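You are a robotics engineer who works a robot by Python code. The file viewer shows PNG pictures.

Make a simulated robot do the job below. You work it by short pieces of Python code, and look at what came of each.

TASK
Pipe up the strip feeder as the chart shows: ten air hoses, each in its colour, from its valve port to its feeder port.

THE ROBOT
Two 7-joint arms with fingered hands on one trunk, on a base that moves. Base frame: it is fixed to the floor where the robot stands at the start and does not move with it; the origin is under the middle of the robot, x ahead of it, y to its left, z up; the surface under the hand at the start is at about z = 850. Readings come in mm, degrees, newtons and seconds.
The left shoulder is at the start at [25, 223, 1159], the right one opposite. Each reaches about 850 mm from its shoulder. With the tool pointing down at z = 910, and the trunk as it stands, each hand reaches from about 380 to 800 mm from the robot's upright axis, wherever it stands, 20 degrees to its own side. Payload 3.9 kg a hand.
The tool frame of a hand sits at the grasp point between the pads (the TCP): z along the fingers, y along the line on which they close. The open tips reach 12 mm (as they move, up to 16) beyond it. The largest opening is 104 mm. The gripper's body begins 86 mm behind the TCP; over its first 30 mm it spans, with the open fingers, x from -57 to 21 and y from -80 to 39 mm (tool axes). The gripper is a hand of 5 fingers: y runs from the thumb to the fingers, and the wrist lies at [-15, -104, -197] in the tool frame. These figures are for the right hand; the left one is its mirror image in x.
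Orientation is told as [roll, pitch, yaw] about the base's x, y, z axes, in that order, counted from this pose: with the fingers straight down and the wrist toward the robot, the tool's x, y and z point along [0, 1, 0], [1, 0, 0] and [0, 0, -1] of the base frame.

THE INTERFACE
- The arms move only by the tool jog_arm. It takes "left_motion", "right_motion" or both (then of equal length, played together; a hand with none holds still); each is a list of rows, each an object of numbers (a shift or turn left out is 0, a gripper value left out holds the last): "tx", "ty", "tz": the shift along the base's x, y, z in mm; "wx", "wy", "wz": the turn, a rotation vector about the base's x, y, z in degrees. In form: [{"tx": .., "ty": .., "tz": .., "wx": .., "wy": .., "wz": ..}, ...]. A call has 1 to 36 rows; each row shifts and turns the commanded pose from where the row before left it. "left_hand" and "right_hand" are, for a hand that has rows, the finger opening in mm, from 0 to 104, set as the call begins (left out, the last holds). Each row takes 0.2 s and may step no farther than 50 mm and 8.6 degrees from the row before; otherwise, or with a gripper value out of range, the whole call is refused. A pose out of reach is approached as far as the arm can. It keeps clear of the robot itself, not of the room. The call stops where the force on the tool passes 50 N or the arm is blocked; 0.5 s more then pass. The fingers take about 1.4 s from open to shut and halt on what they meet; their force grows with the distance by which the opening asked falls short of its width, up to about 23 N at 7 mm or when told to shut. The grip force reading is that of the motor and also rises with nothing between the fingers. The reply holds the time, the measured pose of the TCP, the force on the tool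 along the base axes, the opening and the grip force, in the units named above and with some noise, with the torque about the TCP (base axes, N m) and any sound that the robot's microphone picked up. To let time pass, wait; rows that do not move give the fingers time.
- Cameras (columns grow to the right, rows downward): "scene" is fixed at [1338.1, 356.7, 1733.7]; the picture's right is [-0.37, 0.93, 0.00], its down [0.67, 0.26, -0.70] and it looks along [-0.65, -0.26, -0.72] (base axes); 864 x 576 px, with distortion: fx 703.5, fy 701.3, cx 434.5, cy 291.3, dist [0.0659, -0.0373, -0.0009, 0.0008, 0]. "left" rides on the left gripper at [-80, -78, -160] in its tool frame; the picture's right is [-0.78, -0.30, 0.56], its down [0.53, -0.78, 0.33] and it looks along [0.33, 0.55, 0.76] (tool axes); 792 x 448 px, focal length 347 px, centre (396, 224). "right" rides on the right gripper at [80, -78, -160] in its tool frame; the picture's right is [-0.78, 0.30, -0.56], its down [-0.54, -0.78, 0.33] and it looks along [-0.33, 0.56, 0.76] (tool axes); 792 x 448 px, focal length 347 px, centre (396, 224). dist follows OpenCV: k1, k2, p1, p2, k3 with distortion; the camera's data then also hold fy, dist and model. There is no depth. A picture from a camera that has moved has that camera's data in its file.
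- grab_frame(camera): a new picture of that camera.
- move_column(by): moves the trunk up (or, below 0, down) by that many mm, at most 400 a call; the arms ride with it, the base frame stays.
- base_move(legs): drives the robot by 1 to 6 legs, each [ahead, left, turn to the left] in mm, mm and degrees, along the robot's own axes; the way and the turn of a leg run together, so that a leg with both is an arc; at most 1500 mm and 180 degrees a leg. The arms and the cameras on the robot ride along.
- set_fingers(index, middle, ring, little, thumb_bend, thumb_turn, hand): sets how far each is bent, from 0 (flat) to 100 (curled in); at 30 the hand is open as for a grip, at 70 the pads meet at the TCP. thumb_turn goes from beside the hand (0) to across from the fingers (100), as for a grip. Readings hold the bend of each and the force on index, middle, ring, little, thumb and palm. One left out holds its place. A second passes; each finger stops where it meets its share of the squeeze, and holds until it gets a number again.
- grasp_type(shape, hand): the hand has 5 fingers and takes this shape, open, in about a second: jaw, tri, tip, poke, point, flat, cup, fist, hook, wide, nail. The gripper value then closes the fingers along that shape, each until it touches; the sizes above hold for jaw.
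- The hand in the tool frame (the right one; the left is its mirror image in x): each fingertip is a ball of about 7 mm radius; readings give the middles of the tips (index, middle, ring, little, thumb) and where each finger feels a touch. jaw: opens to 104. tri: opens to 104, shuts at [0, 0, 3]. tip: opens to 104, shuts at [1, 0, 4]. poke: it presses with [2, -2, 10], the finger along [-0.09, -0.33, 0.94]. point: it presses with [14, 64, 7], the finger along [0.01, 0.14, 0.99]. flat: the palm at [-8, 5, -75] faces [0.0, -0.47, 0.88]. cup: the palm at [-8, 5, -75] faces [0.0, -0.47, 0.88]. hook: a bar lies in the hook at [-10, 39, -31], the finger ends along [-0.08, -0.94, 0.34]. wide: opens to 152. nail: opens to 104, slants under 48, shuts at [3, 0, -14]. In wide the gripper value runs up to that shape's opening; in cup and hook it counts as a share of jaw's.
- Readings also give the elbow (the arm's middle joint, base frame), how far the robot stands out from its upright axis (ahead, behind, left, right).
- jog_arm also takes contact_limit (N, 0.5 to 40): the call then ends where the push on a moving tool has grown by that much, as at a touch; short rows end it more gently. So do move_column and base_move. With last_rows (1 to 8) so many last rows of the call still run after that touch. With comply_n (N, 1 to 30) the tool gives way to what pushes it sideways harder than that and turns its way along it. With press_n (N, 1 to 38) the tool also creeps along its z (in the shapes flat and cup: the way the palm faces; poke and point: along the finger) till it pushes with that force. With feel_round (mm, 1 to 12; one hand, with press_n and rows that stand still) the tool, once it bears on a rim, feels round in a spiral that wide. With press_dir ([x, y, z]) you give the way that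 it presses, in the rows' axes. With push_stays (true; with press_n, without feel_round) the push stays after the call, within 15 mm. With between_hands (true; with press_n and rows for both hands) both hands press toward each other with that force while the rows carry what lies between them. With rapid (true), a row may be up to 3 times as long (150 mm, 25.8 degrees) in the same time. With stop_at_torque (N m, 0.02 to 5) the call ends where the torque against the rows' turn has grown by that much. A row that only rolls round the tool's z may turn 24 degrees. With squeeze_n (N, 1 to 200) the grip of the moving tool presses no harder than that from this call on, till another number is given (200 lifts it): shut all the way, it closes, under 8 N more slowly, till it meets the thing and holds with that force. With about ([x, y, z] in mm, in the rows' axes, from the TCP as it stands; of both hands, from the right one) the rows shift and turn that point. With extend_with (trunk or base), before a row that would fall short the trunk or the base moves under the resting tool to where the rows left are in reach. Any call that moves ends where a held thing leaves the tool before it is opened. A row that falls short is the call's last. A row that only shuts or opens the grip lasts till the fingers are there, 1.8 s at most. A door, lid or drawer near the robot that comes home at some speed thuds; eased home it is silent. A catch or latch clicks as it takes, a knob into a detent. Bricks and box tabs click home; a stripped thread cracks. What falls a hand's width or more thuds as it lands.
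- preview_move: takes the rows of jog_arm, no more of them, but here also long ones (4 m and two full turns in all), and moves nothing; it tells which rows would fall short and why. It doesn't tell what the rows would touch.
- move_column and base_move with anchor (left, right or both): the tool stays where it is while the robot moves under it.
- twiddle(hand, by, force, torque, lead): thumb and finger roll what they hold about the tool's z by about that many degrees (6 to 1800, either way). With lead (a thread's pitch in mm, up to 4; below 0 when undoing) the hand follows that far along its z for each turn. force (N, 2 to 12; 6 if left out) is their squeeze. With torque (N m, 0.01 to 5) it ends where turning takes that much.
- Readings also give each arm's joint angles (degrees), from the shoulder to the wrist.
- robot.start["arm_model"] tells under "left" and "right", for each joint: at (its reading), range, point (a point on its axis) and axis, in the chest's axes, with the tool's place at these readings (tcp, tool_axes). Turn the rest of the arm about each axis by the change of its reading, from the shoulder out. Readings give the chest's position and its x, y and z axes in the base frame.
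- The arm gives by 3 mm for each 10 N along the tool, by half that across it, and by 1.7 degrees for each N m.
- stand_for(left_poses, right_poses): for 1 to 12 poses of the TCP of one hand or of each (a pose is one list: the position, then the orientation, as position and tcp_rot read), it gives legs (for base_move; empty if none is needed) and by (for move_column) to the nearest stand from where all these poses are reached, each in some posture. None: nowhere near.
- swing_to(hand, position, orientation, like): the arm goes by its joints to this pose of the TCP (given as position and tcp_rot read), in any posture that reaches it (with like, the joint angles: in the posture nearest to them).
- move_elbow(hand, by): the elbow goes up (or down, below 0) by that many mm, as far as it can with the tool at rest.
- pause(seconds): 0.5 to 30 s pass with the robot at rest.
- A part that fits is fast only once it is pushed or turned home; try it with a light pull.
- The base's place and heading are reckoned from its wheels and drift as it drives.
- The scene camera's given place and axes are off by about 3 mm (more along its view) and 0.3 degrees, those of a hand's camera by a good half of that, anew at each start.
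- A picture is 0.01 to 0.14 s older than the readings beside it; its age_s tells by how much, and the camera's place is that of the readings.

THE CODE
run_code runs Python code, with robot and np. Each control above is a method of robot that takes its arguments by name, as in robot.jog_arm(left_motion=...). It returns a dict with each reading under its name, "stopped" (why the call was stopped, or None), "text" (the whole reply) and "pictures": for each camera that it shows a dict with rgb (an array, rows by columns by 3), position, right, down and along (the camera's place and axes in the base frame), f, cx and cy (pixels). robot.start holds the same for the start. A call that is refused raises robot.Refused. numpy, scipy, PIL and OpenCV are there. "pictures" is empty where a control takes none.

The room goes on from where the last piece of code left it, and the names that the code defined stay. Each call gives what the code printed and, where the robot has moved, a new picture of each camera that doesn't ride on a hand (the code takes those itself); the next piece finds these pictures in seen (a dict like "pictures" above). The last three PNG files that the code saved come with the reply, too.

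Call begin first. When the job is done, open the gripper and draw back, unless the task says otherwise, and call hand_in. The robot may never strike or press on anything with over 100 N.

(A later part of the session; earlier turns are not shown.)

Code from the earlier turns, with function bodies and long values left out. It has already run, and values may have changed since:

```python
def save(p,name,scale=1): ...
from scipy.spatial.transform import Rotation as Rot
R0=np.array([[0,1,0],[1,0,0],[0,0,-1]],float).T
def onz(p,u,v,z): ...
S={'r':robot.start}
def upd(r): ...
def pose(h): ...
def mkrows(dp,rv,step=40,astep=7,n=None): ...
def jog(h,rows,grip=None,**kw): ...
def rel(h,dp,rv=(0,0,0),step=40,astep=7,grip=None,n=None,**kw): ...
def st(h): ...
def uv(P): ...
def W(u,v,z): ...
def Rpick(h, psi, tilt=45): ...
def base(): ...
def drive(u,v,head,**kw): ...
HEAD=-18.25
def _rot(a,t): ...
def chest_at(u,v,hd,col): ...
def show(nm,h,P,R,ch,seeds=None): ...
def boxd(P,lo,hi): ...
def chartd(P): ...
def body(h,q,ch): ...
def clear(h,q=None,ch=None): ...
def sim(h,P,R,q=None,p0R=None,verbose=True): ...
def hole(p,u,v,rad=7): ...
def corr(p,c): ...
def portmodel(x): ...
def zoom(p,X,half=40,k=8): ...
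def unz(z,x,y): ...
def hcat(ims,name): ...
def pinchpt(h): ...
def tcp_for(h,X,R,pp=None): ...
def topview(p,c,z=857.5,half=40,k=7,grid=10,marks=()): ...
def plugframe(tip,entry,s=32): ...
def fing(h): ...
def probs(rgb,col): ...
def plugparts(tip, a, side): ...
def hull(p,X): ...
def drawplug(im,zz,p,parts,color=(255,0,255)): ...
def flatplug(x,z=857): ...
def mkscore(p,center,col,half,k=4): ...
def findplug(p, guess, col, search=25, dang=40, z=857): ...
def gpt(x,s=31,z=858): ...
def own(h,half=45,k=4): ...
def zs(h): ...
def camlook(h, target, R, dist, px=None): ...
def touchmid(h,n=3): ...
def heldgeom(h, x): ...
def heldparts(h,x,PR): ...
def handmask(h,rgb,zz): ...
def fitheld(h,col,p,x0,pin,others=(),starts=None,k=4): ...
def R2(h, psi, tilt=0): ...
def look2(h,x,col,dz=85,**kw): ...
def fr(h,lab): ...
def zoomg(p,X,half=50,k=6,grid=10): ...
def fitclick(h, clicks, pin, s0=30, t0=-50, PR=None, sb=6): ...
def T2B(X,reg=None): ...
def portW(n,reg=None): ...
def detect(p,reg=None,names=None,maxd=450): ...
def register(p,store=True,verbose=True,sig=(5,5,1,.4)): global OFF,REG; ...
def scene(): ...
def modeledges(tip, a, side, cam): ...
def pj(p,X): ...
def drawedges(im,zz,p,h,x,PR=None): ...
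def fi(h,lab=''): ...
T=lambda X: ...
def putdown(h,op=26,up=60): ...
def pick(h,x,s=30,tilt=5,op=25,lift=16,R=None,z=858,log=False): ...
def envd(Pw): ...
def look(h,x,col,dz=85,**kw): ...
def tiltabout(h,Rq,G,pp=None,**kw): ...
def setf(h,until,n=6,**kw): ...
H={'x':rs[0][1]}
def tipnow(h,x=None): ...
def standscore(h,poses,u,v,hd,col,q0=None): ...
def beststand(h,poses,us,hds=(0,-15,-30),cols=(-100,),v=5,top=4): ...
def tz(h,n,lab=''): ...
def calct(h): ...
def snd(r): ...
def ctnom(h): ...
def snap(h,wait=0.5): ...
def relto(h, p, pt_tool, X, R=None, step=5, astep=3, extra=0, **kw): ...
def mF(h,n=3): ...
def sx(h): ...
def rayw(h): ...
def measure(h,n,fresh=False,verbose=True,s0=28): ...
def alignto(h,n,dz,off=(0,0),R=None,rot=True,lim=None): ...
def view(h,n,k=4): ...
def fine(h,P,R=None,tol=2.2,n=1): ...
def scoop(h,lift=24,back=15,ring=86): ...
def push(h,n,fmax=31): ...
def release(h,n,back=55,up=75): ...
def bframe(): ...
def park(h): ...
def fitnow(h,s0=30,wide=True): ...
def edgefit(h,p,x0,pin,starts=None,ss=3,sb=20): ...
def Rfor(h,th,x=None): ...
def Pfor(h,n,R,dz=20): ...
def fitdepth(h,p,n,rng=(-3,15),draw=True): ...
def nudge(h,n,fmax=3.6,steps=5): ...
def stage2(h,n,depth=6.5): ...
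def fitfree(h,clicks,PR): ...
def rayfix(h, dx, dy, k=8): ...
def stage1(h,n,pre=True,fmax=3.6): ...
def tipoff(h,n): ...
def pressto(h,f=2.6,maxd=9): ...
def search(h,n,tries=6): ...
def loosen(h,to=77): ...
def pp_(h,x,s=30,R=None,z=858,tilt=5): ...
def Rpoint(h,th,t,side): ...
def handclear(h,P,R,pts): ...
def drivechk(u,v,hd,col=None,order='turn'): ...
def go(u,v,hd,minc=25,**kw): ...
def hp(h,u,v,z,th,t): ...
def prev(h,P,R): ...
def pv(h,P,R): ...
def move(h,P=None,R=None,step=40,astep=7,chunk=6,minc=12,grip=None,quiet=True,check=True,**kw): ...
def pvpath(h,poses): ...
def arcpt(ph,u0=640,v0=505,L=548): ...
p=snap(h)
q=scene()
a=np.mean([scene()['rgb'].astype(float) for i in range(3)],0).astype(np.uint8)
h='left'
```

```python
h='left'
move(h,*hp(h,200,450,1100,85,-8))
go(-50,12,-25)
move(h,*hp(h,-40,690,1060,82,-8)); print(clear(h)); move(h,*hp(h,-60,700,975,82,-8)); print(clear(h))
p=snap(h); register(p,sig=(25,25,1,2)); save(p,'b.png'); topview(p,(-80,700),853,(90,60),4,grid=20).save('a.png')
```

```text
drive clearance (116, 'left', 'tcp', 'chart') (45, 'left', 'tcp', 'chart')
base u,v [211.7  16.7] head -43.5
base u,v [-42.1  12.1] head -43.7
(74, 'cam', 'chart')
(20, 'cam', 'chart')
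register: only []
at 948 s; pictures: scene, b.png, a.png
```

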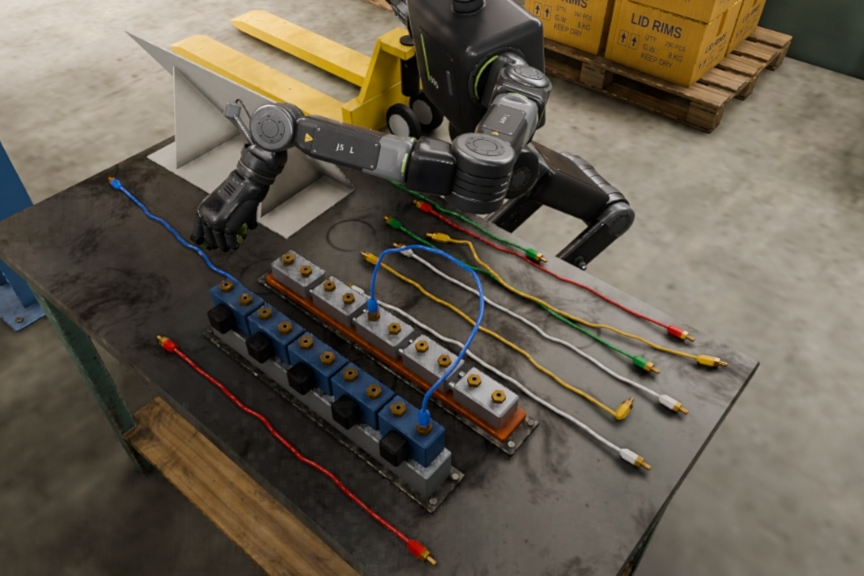

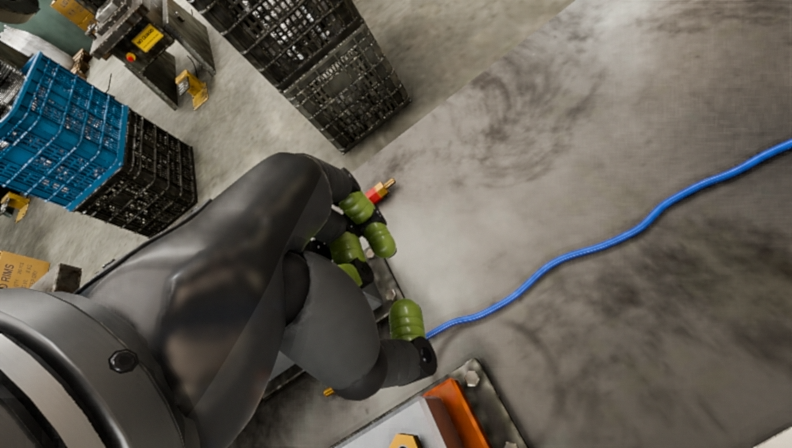

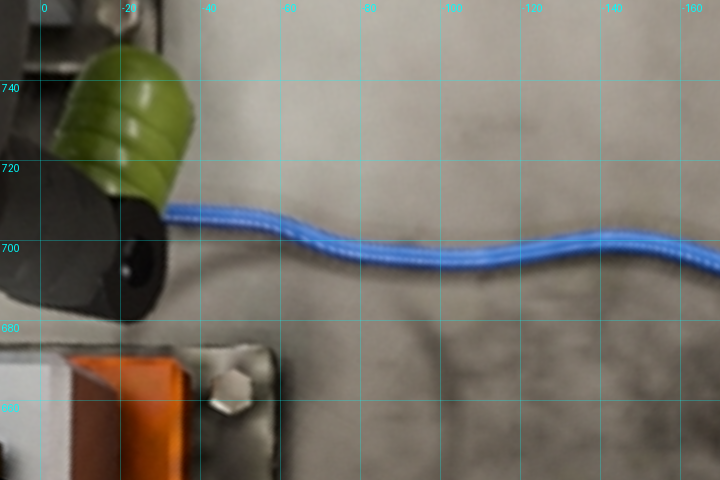

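```python
h='left'
jog(h,[{}]*3,grip=18,squeeze_n=200)
R=Rpick(h,84,-8); G=W(-92,695.5,857)
move(h,tcp_for(h,G+[0,0,50],R),R,step=15,minc=0)
r=rel(h,tcp_for(h,G+[0,0,4],R)-pose(h)[0],step=5,contact_limit=3)
if not r['stopped']:
    r=jog(h,[{}]*4,press_n=3,press_dir=[0,0,-1]); print(uv(pose(h)[0]+pose(h)[1]@pinchpt(h)),r[h+'_finger forces'])
    r=jog(h,[{}]*5,grip=0,press_n=3,press_dir=[0,0,-1],squeeze_n=5); fing(h)
    r=rel(h,(0,0,8),step=4); r=jog(h,[{}]*4,grip=0,squeeze_n=12); r=rel(h,(0,0,20),step=5); fing(h)
save(snap(h),'b.png')
```

```text
[-91.3 695.7 857. ] [0.4, 0.0, 0.1, 0.0, 3.0, 0.0]
  idx [ -3.8   5.1 -12.8] mid [  8.5  -4.3 -48.8] thumb [ -2.7  -9.7 -15.3] touch [[-2.9, 4.7, -6.9], None, None, None, [0.4, -4.0, -7.1]] ff [1.7, 0.0, 0.0, 0.0, 2.0, 0.0] w 0.0 F [0.5, 2.9, 5.3] pos [-90.5 696.7 842.6]
  idx [ -3.8   5.1 -12.8] mid [  8.7  -2.1 -57.1] thumb [ -2.7  -9.7 -15.3] touch None ff [0.0, 0.1, 0.1, 0.0, 0.0, 0.1] w 0.0 F [-0.7, -0.4, -0.7] pos [-91.1 694.4 869.9]
at 964 s; pictures: scene, b.png
```

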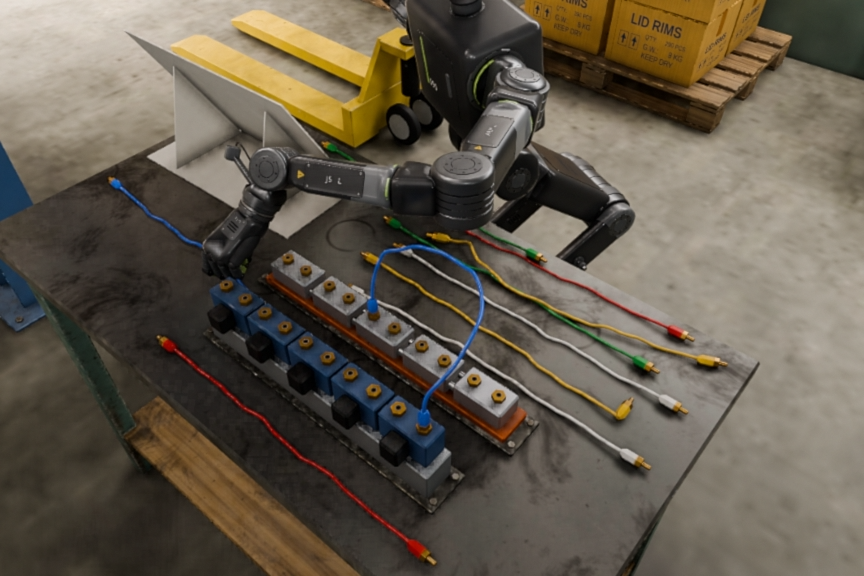

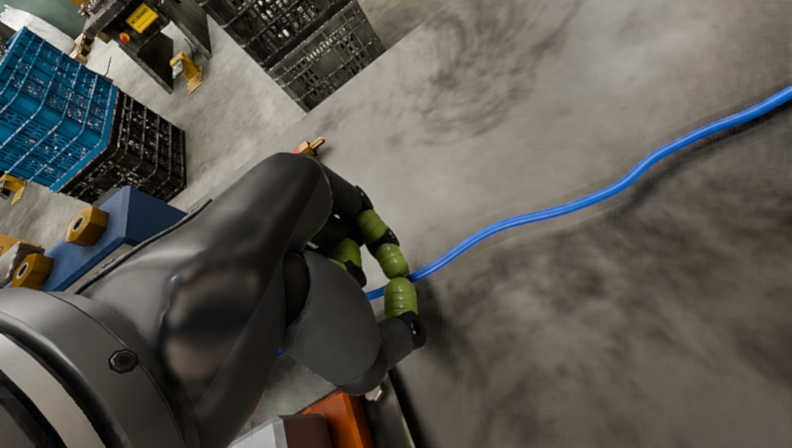

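```python
p0_=snap(h); rel(h,(0,0,20),step=5); p=snap(h); fing(h)
hcat([zoom(p0_,(410,270),60,4)[0],zoom(p,(410,270),60,4)[0],zoom(scene(),W(-110,700,870),60,4)[0]],'a.png')
```

```text
idx [ -3.8   5.1 -12.8] mid [  8.7  -2.1 -57.1] thumb [ -2.7  -9.7 -15.3] touch None ff [0.0, 0.1, 0.1, 0.0, 0.1, 0.0] w 0.0 F [-0.5, -0.2, -0.4] pos [-91.2 697.6 887.6]
at 969 s; pictures: scene, a.png
```

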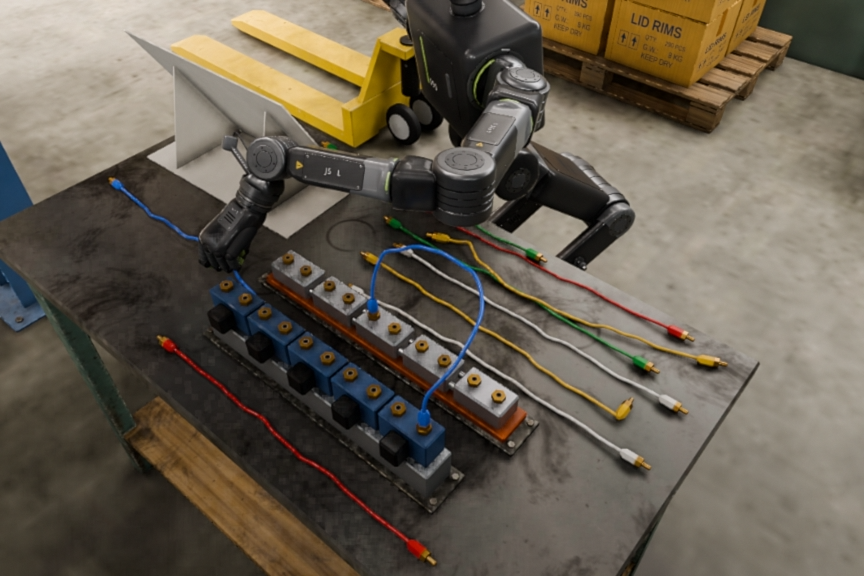

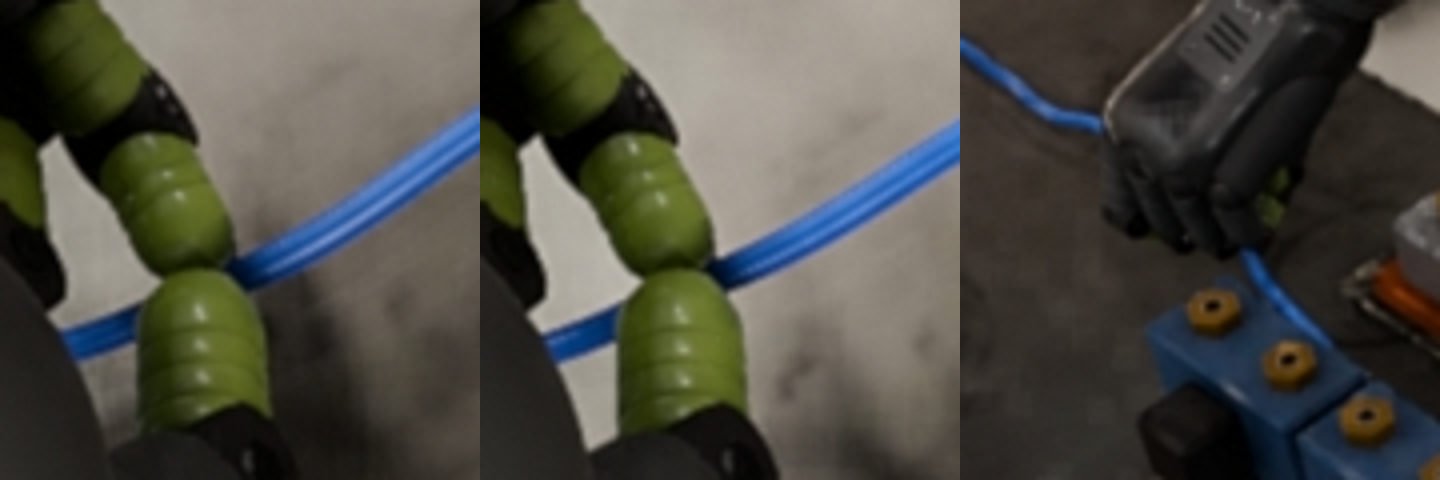

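```python
jog(h,[{}]*3,grip=0,squeeze_n=30)
move(h,*hp(h,-80,697,980,86,-8),step=10,check=False,minc=5); p0_=snap(h); q0=scene()
move(h,*hp(h,-50,690,1080,88,-4),step=10,check=False,minc=5); p=snap(h); fing(h)
hcat([zoom(p0_,(410,270),80,2)[0],zoom(p,(410,270),80,2)[0],zoom(q0,W(-80,700,900),160,1)[0]],'a.png')
```

```text
idx [ -4.7   4.7 -13.1] mid [  9.7  -2.5 -58.5] thumb [ -2.6  -9.  -15.2] touch None ff [0.0, 0.0, 0.1, 0.0, 0.0, 0.1] w 0.0 F [0.4, 0.2, -0.4] pos [ -51.   690.3 1066.9]
at 980 s; pictures: scene, a.png
```

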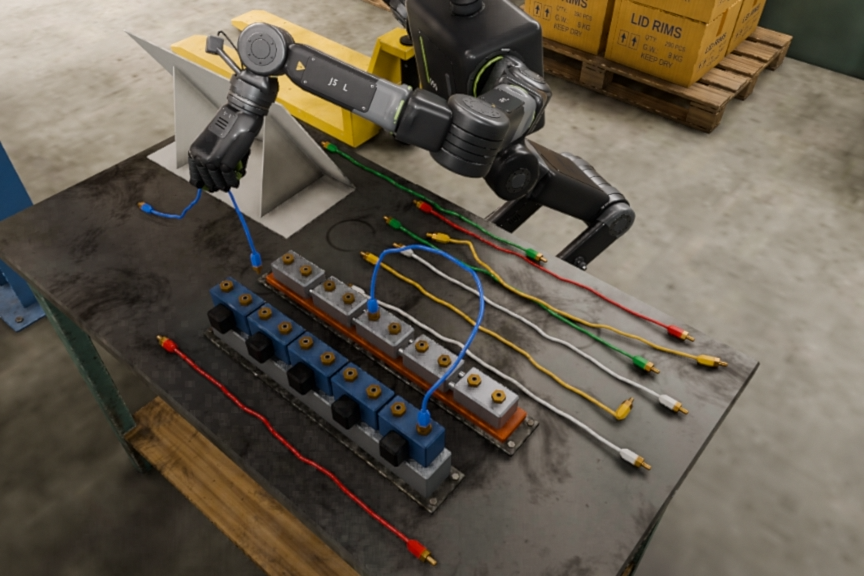

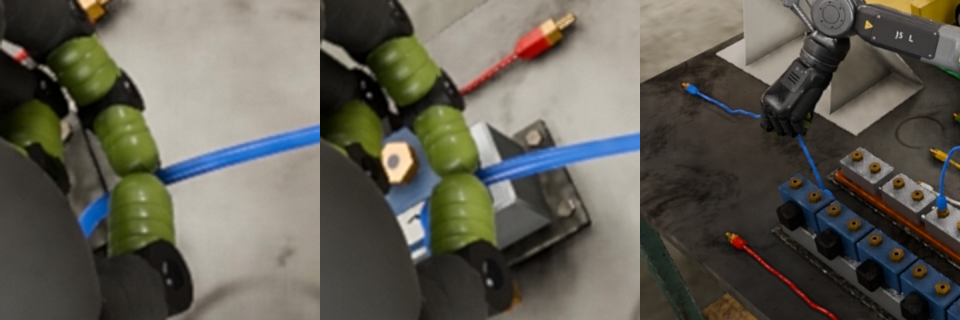

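```python
move(h,*hp(h,-30,670,1200,88,0),step=14,minc=5)
move(h,*hp(h,0,620,1320,88,10),step=14,minc=5); q0=scene()
move(h,*hp(h,30,535,1320,88,10),step=12,minc=5); upd(robot.pause(seconds=2)); st(h)
```

```text
left t 994.2 pos [519.2, -136.0, 1305.8] rot [10.2, 0.0, -20.1] F [0.4, -0.2, -0.8] T [0.0, 0.0, 0.02] w 0.0 gf 10.2 ff [0.1, 0.0, 0.0, 0.0, 0.1, 0.1] q [164.8, 33.4, -104.1, 68.6, 94.1, -115.4, 41.9]
at 994 s; pictures: scene
```

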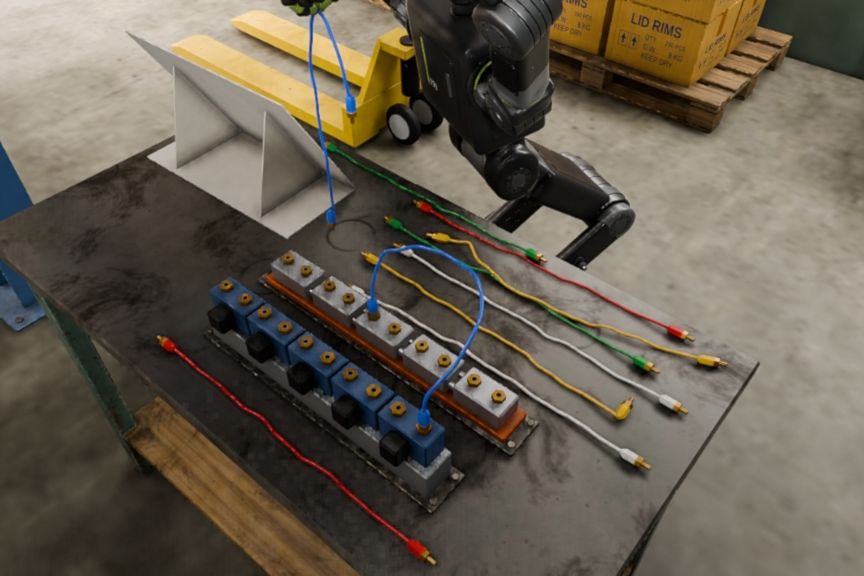

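```python
def onv(p,px,v):
    a=uv(onz(p,px[0],px[1],850)); c=uv(p['position']); return c+(a-c)*(v-c[1])/(a[1]-c[1])
q=scene(); print('tail',onv(q,(331,232),535),'short',onv(q,(352,117),535))
move(h,*hp(h,40,540,1270,88,5),step=10,minc=5,check=False)
r=drive(170,10,HEAD-25,anchor='left'); print(uv(pose(h)[0])); upd(robot.pause(seconds=2))
q=scene(); zoom(q,W(20,540,900),70,4)[0].save('a.png')
```

```text
tail [ -5.5 535.  902.8] short [  77.2  535.  1170.9]
base u,v [167.2  11.9] head -43.9
[  39.1  540.8 1258.7]
at 1006 s; pictures: scene, a.png
```

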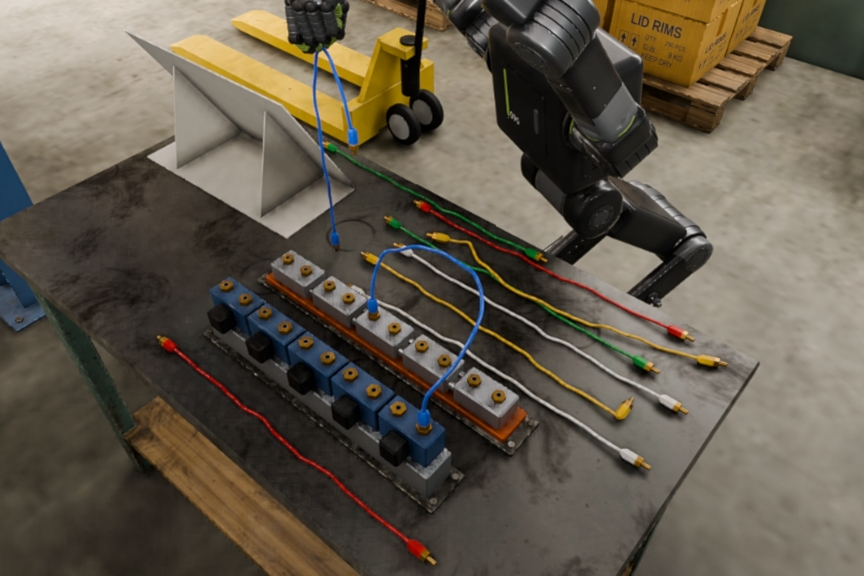

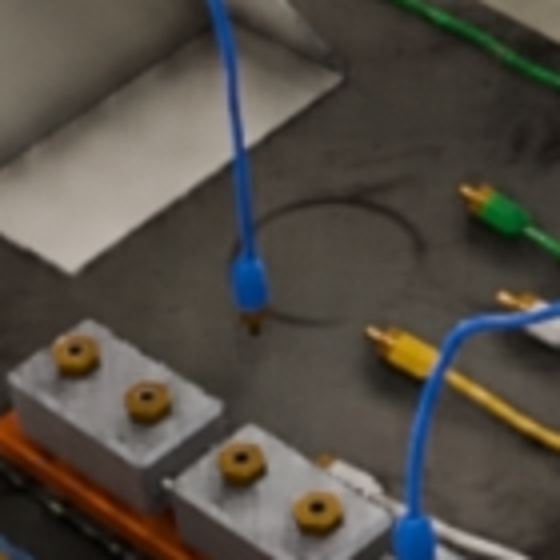

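```python
for w_ in [(100,543,1253),(180,545,1226),(260,545,1185),(340,545,1120),(410,545,1055),(470,545,1020)]:
    move(h,*hp(h,*w_,88,5),step=12,minc=5,check=False)
upd(robot.pause(seconds=1)); q=scene(); zoom(q,W(480,545,900),90,3)[0].save('a.png')
```

```text
at 1027 s; pictures: scene, a.png
```

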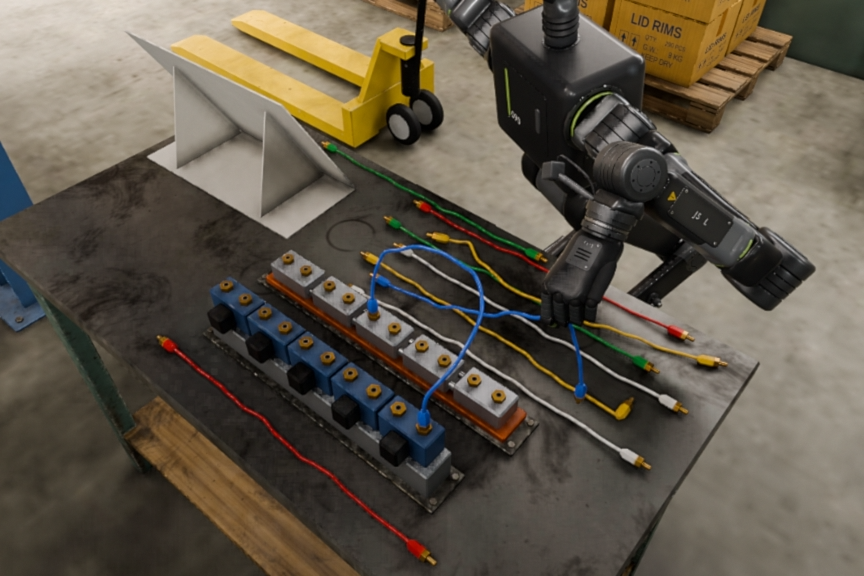

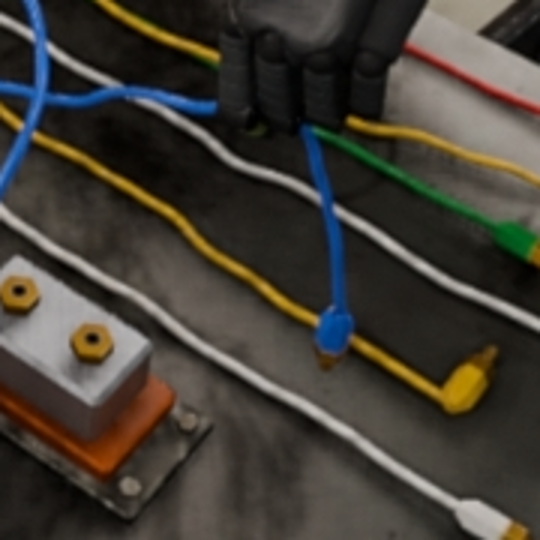

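```python
for w_ in [(590,635,1025),(592,638,1000),(545,625,980),(515,615,945),(505,610,915)]:
    move(h,*hp(h,*w_,85,5),step=9,minc=5,check=False)
upd(robot.pause(seconds=1)); q=scene(); zoom(q,W(560,620,880),90,3)[0].save('a.png'); print(clear(h))
```

```text
(65, 'palm', 'feeder')
at 1042 s; pictures: scene, a.png
```

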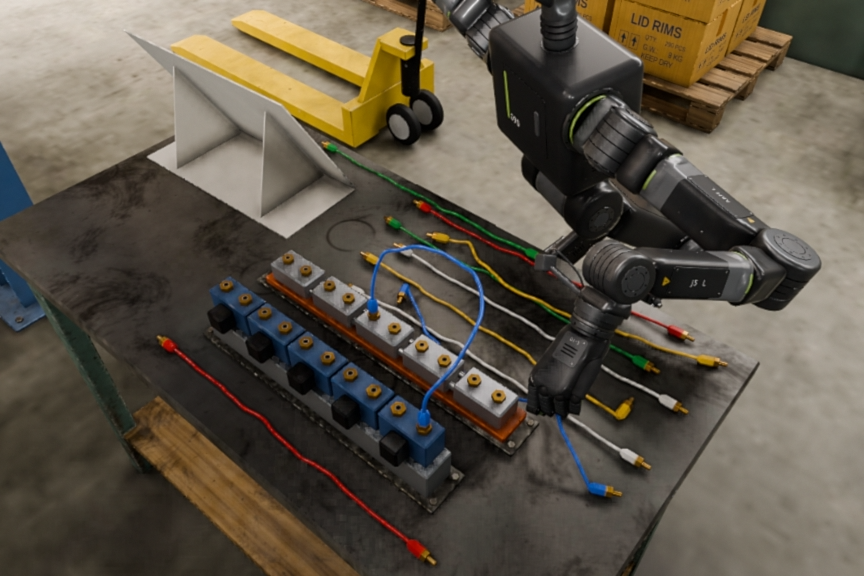

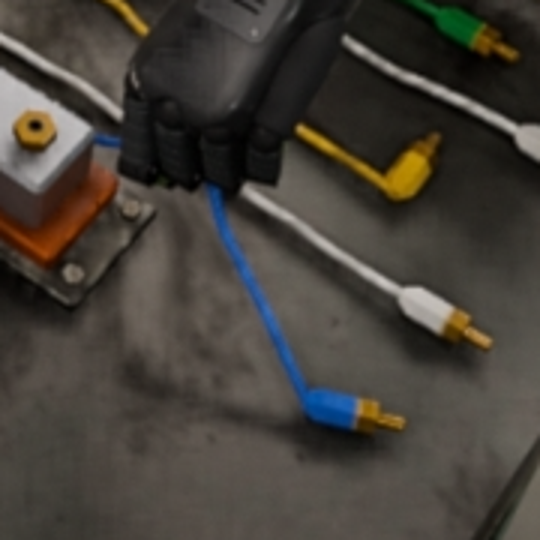

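```python
move(h,*hp(h,520,600,885,85,3),step=8,minc=5,check=False)
jog(h,[{}]*6,grip=26,squeeze_n=200); rel(h,(0,0,120),step=20)
move(h,*hp(h,560,560,1050,85,0)); p=snap(h); register(p,sig=(25,25,1,2)); save(p,'b.png')
park(h)
def tmap(name='a.png',c=(330,600),half=(380,330),k=1.3):
    q=scene(); topview(q,c,855,half,k,grid=100).save(name); return q
tmap();
```

```text
reg [-12.8  -1.8  -0.5  -1.1] ['A', 'B', 'C', 'D'] med res 0.05
Traceback (most recent call last):
  File "code135", line 4, in <module>
    park(h)
    ~~~~^^^
  File "code77", line 14, in park
    if w[0]<15 or e>10: raise RuntimeError('park unsafe %s %s'%(w,e))
                        ^^^^^^^^^^^^^^^^^^^^^^^^^^^^^^^^^^^^^^^^^^^^^
RuntimeError: park unsafe (163, 'upper', 'table') 16.376980763135958
at 1053 s; pictures: scene, b.png
```

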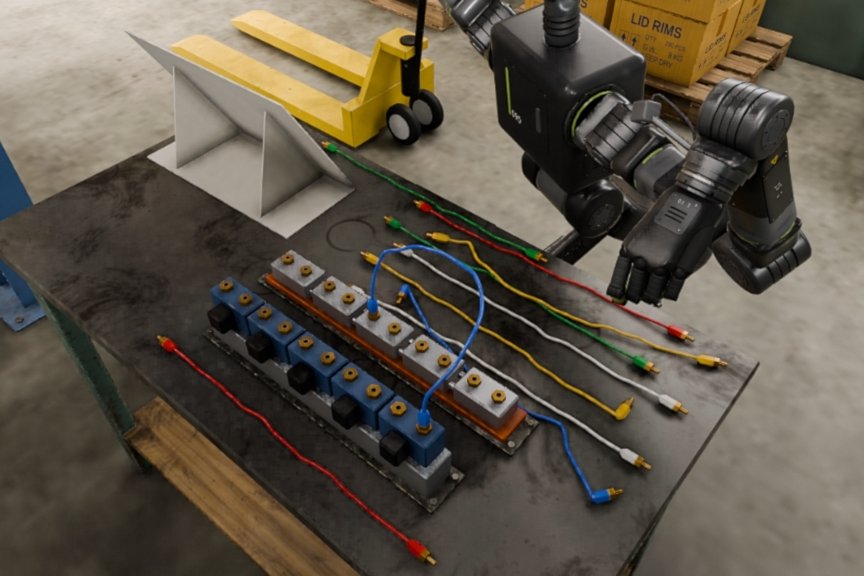

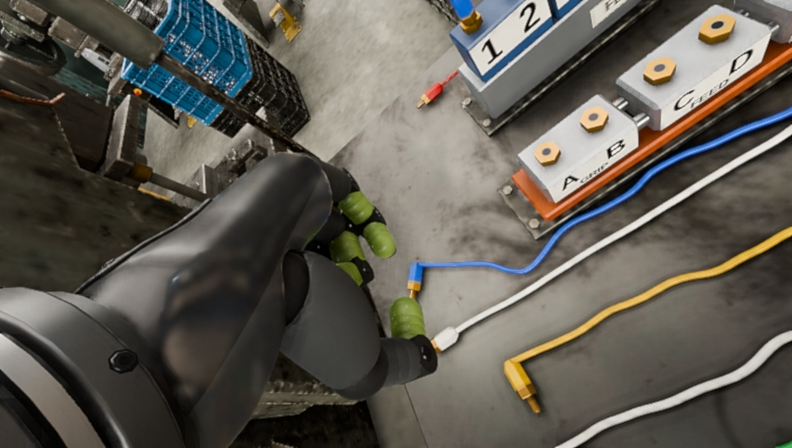

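```python
def parkpose(h,f=400,l=330,z=1210):
    o,Rb=bframe(); s=1 if h=='left' else -1
    return o+Rb@np.array([f,s*l,z]),Rb@Rot.from_euler('y',-30,degrees=True).as_matrix()@R0
def park(h,**kw):
    Pp,Rp=parkpose(h,**kw); P,R=pose(h)
    if P[2]<1100:
        try: move(h,P+[0,0,1100-P[2]],R)
        except RuntimeError as e: print('park lift:',e); 
    move(h,Pp,Rp)
park('left'); st('left')
def tmap(name='a.png',c=(330,600),half=(380,330),k=1.3):
    q=scene(); topview(q,c,855,half,k,grid=100).save(name); return q
q=tmap(c=(430,600),half=(280,160),k=2.2)
x,sc,im=findplug(q,(660,620,140),'blue',search=30,dang=50); print(x,sc)
```

```text
left t 1058.4 pos [582.7, 114.1, 1207.5] rot [0.2, -30.1, -43.5] F [-0.9, 1.0, -0.6] T [0.0, 0.01, 0.02] w 26.3 gf 0.1 ff [0.0, 0.0, 0.0, 0.1, 0.1, 0.0] q [139.1, 76.8, -66.0, 121.9, 82.9, -90.9, 43.7]
[638.5 634.5 143.2] 613.1773516830234
at 1059 s; pictures: scene, a.png
```

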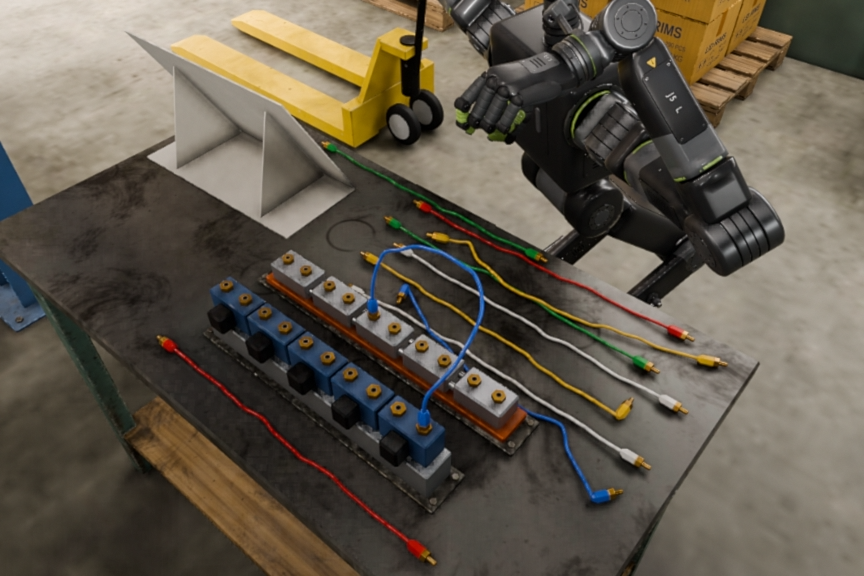

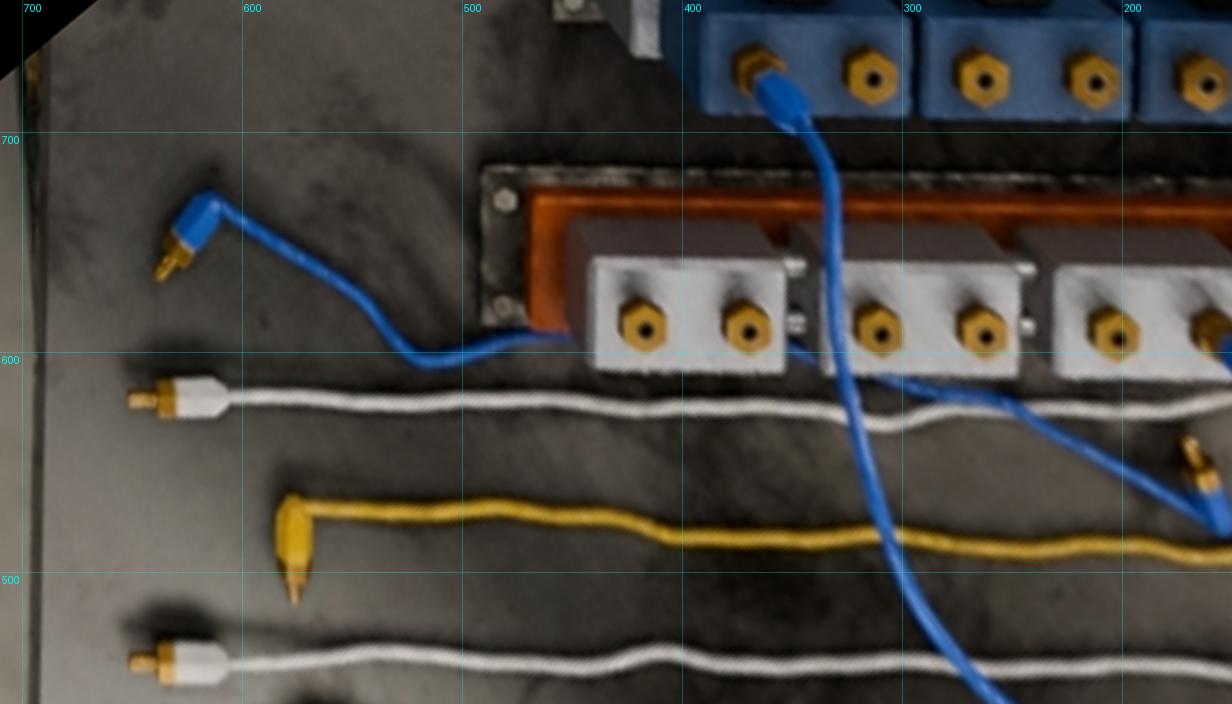

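```python
h='right'
def insposes(h,n,th,t=30,dzs=(60,0)):
    R=Rpick(h,th,t); tip=np.array([0,-3,-12.])+29*np.array([-sx(h)*np.sin(np.radians(t)),0,np.cos(np.radians(t))])
    return [(portW(n)+[0,0,dz]-R@tip,R) for dz in dzs]
print(sx('left'),sx('right'))
poses=[hp(h,620,660,945,-37,0),hp(h,620,660,858,-37,5),hp(h,625,680,868,-95,5),hp(h,625,680,868,-145,5),hp(h,620,680,900,-120,0)]
beststand(h,poses,(500,600,700,800),hds=(0,15,30,45),v=12,top=5)
for th in (-60,-80):
    beststand(h,insposes(h,'2',th),(400,500,600,700),hds=(0,15,30,45),v=12,top=4)
```

```text
1 -1
(np.float64(11.4), 500, 30, -100, array([ 116.,   26., -111.,   76., -108.,   92.,  -72.]))
(np.float64(10.5), 500, 45, -100, array([ 119.,   51., -111.,   93., -112.,   99.,  -66.]))
(np.float64(3.7), 600, 45, -100, array([ 116.,   69., -104.,  106., -119.,  102.,  -73.]))
(np.float64(3.1), 600, 30, -100, array([ 117.,   43., -110.,   92., -113.,   93.,  -73.]))
(np.float64(-20.6), 600, 15, -100, array([ 114.,   19., -109.,   74., -109.,   87.,  -79.]))
(np.float64(8.1), 400, 30, -100, array([ 124.,   48., -108.,   77., -116.,   73., -158.]))
(np.float64(6.1), 400, 45, -100, array([ 123.,   74.,  -98.,   91., -125.,   84., -161.]))
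(np.float64(0.4), 400, 15, -100, array([ 119.,   21., -108.,   57., -108.,   65., -164.]))
(np.float64(-1.0), 500, 30, -100, array([ 124.,   62., -104.,   83., -118.,   72., -167.]))
(np.float64(22.9), 400, 30, -100, array([ 123.,   39., -111.,   68., -117.,   84., -143.]))
(np.float64(17.9), 400, 45, -100, array([ 127.,   66., -106.,   84., -126.,   94., -143.]))
(np.float64(17.4), 500, 30, -100, array([ 125.,   54., -108.,   77., -121.,   83., -149.]))
(np.float64(12.5), 500, 15, -100, array([ 120.,   28., -109.,   58., -113.,   74., -153.]))
at 1059 s; pictures: none, as the robot has not moved
```

```python
park('right')
go(470,12,32)
def look2(h,x,col,dz=85,th=None,**kw):
    G=gpt(x); R=R2(h,x[2],0) if th is None else Rpick(h,th,0)
    P=G+R@np.array([25*sx(h),25,0])+[0,0,dz]; move(h,P,R)
    p=snap(h); S['lastp']=p; return findplug(p,x,col,**kw)
h='right'
move(h,*hp(h,600,600,1100,-60,10))
p=snap(h); register(p,sig=(25,25,1,2))
x,sc,im=look2(h,(638,634,143),'blue'); print(x,sc); im.save('a.png'); save(S['lastp'],'b.png'); st(h)
```

```text
drive clearance (52, 'right', 'elbow', 'chart') (84, 'left', 'elbow', 'press')
base u,v [473.3  10.8] head 14.2
register: only []
[633.1 630.8 141. ] 651.5813409830321
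right t 1072.5 pos [857.9, 376.9, 943.0] rot [0.2, 0.0, 34.6] F [-0.8, -0.5, -0.3] T [0.02, 0.0, 0.01] w 96.4 gf 0.0 ff [0.0, 0.0, 0.0, 0.0, 0.0, 0.1] q [107.1, 43.4, -85.2, 76.0, -95.4, 64.7, -166.2]
at 1073 s; pictures: scene, a.png, b.png
```

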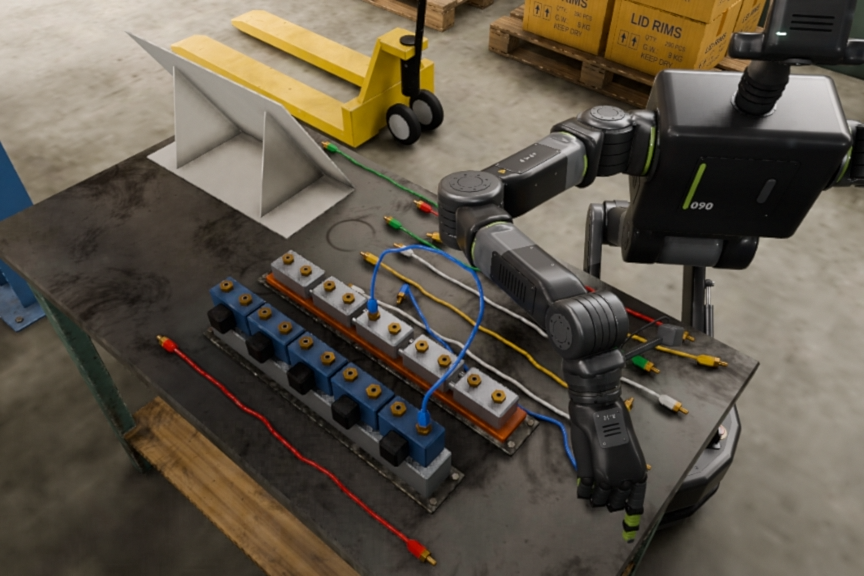

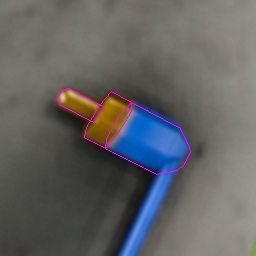

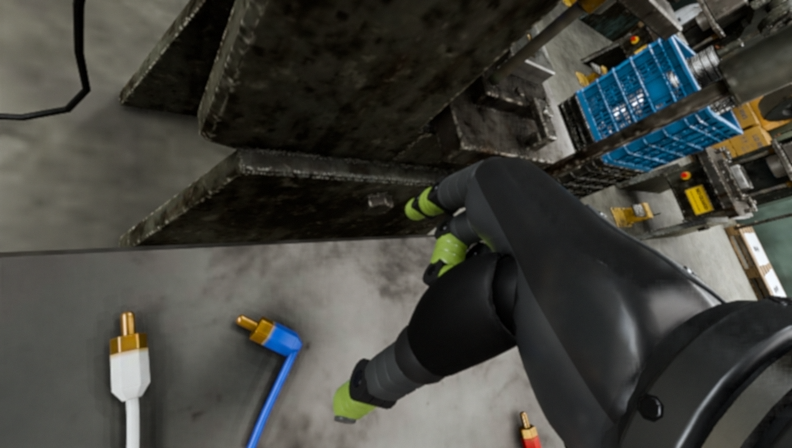

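```python
ok=pick(h,x,s=28.5,lift=10); print(ok)
def yawneck(h,da,pull=0,s_=13):
    P,R=pose(h); pp=pinchpt(h)+np.array([sx(h)*s_,0,0]); Rz=Rot.from_euler('z',da,degrees=True).as_matrix(); d=(Rz@R)[:,0]*-sx(h); d[2]=0
    return jog(h,mkrows(d*pull,(0,0,da),8,5),about=[float(a) for a in R@pp])
if ok:
    yawneck(h,-105,10); q1=scene(); p1=snap(h); yawneck(h,20,15); q2=scene(); p2=snap(h); fing(h); st(h)
    hcat([zoom(q1,pose(h)[0],70,3)[0],zoom(q2,pose(h)[0],70,3)[0]],'a.png'); save(p2,'b.png')
```

```text
idx [  3.8  10.3 -13.5] mid [ -9.5  -1.5 -58.8] thumb [  2.6 -12.9 -15. ] touch [[1.6, 6.4, -12.0], None, None, None, [1.7, -7.3, -13.5]] ff [20.5, 0.1, 0.0, 0.0, 20.2, 0.0] w 7.5 F [0.5, -0.1, -0.2] pos [612.3 656.8 852. ]
True
  idx [  2.9   9.8 -14.1] mid [ -9.5  -1.5 -58.8] thumb [  3.3 -12.7 -14.3] touch [[2.4, 5.9, -12.3], None, None, None, [3.0, -8.0, -12.9]] ff [20.9, 0.0, 0.0, 0.0, 20.3, 0.0] w 7.6 F [-0.1, 0.1, -0.8] pos [630.1 683.8 851.7]
right t 1094.8 pos [846.7, 384.2, 851.7] rot [-4.8, 0.0, -52.0] F [-0.1, 0.1, -0.8] T [0.01, 0.0, -0.04] w 7.6 gf 23.3 ff [20.9, 0.0, 0.0, 0.0, 20.3, 0.0] q [106.6, 19.9, -102.0, 62.3, -114.0, 99.4, -75.3]
at 1095 s; pictures: scene, a.png, b.png
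```

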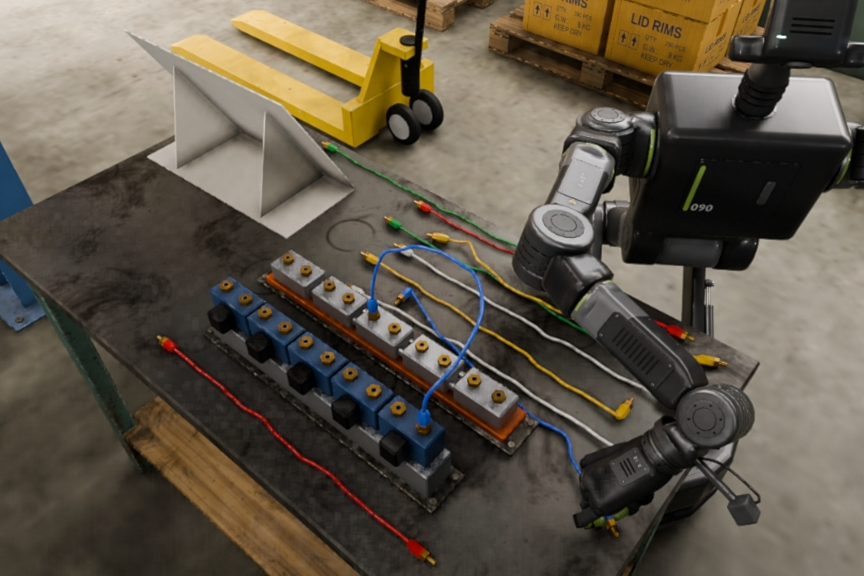

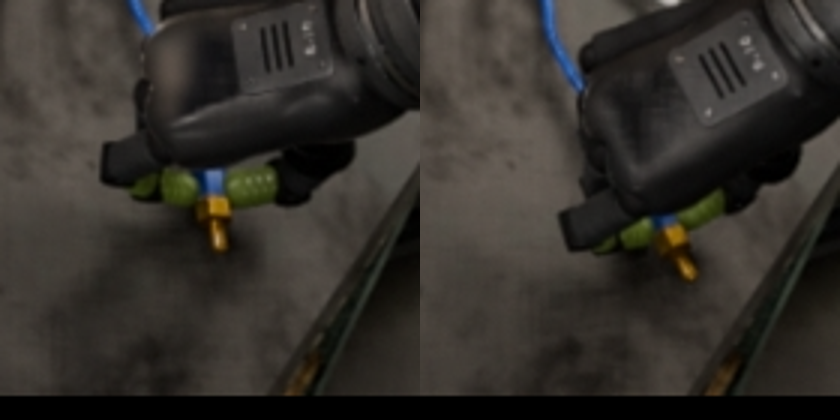

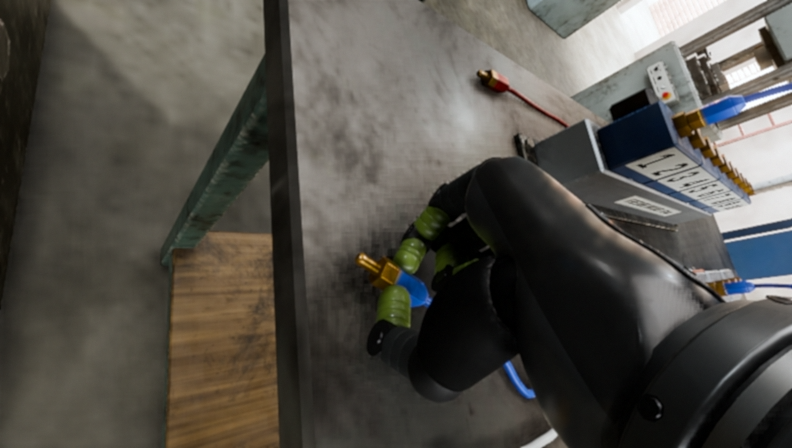

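```python
ok=scoop(h,lift=26,back=10); im=fitnow(h,28.5); fi(h)
hcat([im,zoom(scene(),pose(h)[0],60,3)[0]],'a.png')
```

```text
scooped [8.8, 0.1, 0.0, 0.0, 8.8, 0.1] [[7.1, 4.5, -11.2], None, None, None, [2.6, -10.7, -13.0]]
pin [  4.8  -3.4 -11.6] [(180, [4.0, -4.0, -11.0, 27.0, -42.0, 5.0, 37.0]), (180, [4.0, -4.0, -11.0, 27.0, -42.0, 5.0, 37.0]), (180, [4.0, -4.0, -11.0, 27.0, -42.0, 5.0, 97.0])]
 [76.0, 100.0, 84.0, 87.0, 50.0, 100.0] idx [  5.3   9.3 -15.2] mid [ -8.6  -3.  -59.5] th [  3.4 -15.1 -14.1] ff [8.6, 0.0, 0.0, 0.1, 8.8, 0.0] [[6.7, 3.9, -11.2], None, None, None, [2.1, -11.2, -12.1]] None
at 1112 s; pictures: scene, a.png
```

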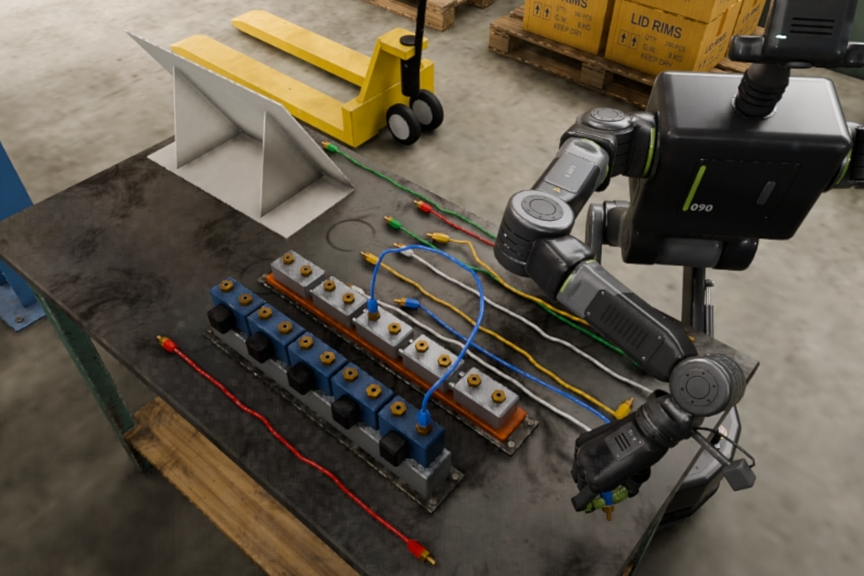

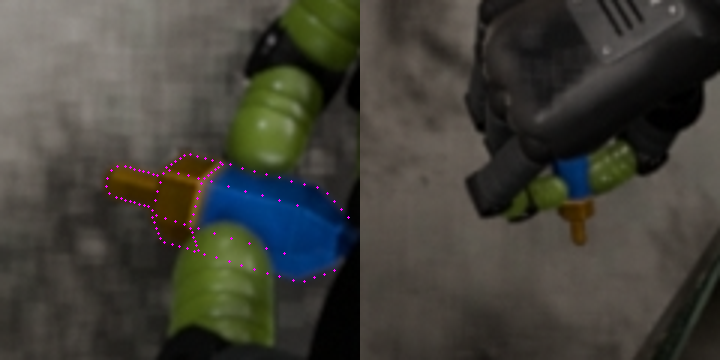

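```python
def tipto(h,u,v,z,R,**kw):
    return move(h,W(u,v,z)-R@heldgeom(h,H['x'])[0],R,**kw)
R=Rfor(h,-110); tipto(h,590,690,1000,R,step=20,astep=4)
R=Rfor(h,-85); tipto(h,500,740,1130,R,step=20,astep=4)
R=Rfor(h,-72); tipto(h,372,780,1120,R,step=20,astep=4); tipto(h,372,780,1040,R,step=12)
p=snap(h); register(p,sig=(20,20,1,1.5)); save(p,'b.png'); fi(h); st(h)
```

```text
Traceback (most recent call last):
  File "code141", line 3, in <module>
    R=Rfor(h,-110); tipto(h,590,690,1000,R,step=20,astep=4)
                    ~~~~~^^^^^^^^^^^^^^^^^^^^^^^^^^^^^^^^^^
  File "code141", line 2, in tipto
    return move(h,W(u,v,z)-R@heldgeom(h,H['x'])[0],R,**kw)
  File "code113", line 9, in move
    if not ok: raise RuntimeError('preview: '+t)
               ^^^^^^^^^^^^^^^^^^^^^^^^^^^^^^^^^
RuntimeError: preview: right hand would fall short: row 6 (row 6: the arm is stretched; short by 9.0 mm and 3.0 degrees; the last pose is in reach with the trunk moved by -50.0 mm; with extend_with the robot looks for a place from which the rows are in reach)
at 1112 s; pictures: scene
```

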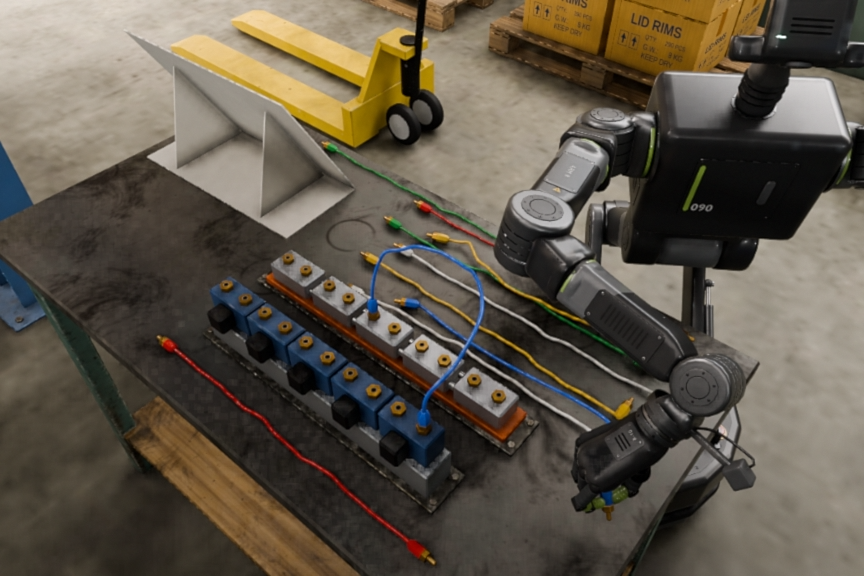

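```python
tipto(h,580,690,1000,Rpick(h,-95,20),step=20,astep=4)
R=Rfor(h,-72); tipto(h,480,740,1130,R,step=20,astep=4)
tipto(h,372,780,1120,R,step=20,astep=4); tipto(h,372,780,1040,R,step=12)
p=snap(h); register(p,sig=(20,20,1,1.5)); save(p,'b.png'); fi(h); st(h)
```

```text
register: only []
 [75.0, 100.0, 85.0, 87.0, 50.0, 100.0] idx [  5.3   9.3 -15.2] mid [ -8.6  -3.  -59.5] th [  3.1 -14.9 -14.4] ff [7.8, 0.0, 0.1, 0.0, 7.6, 0.1] [[4.9, 4.1, -11.7], None, None, None, [3.4, -9.7, -11.5]] None
right t 1122.6 pos [861.2, 97.7, 1061.1] rot [-41.9, 5.3, 0.1] F [0.5, 0.1, -0.5] T [-0.02, 0.0, 0.0] w 9.0 gf 7.4 ff [7.8, 0.0, 0.1, 0.0, 7.6, 0.1] q [141.7, 45.8, -127.5, 72.4, -110.6, 82.5, -162.6]
at 1123 s; pictures: scene, b.png
```

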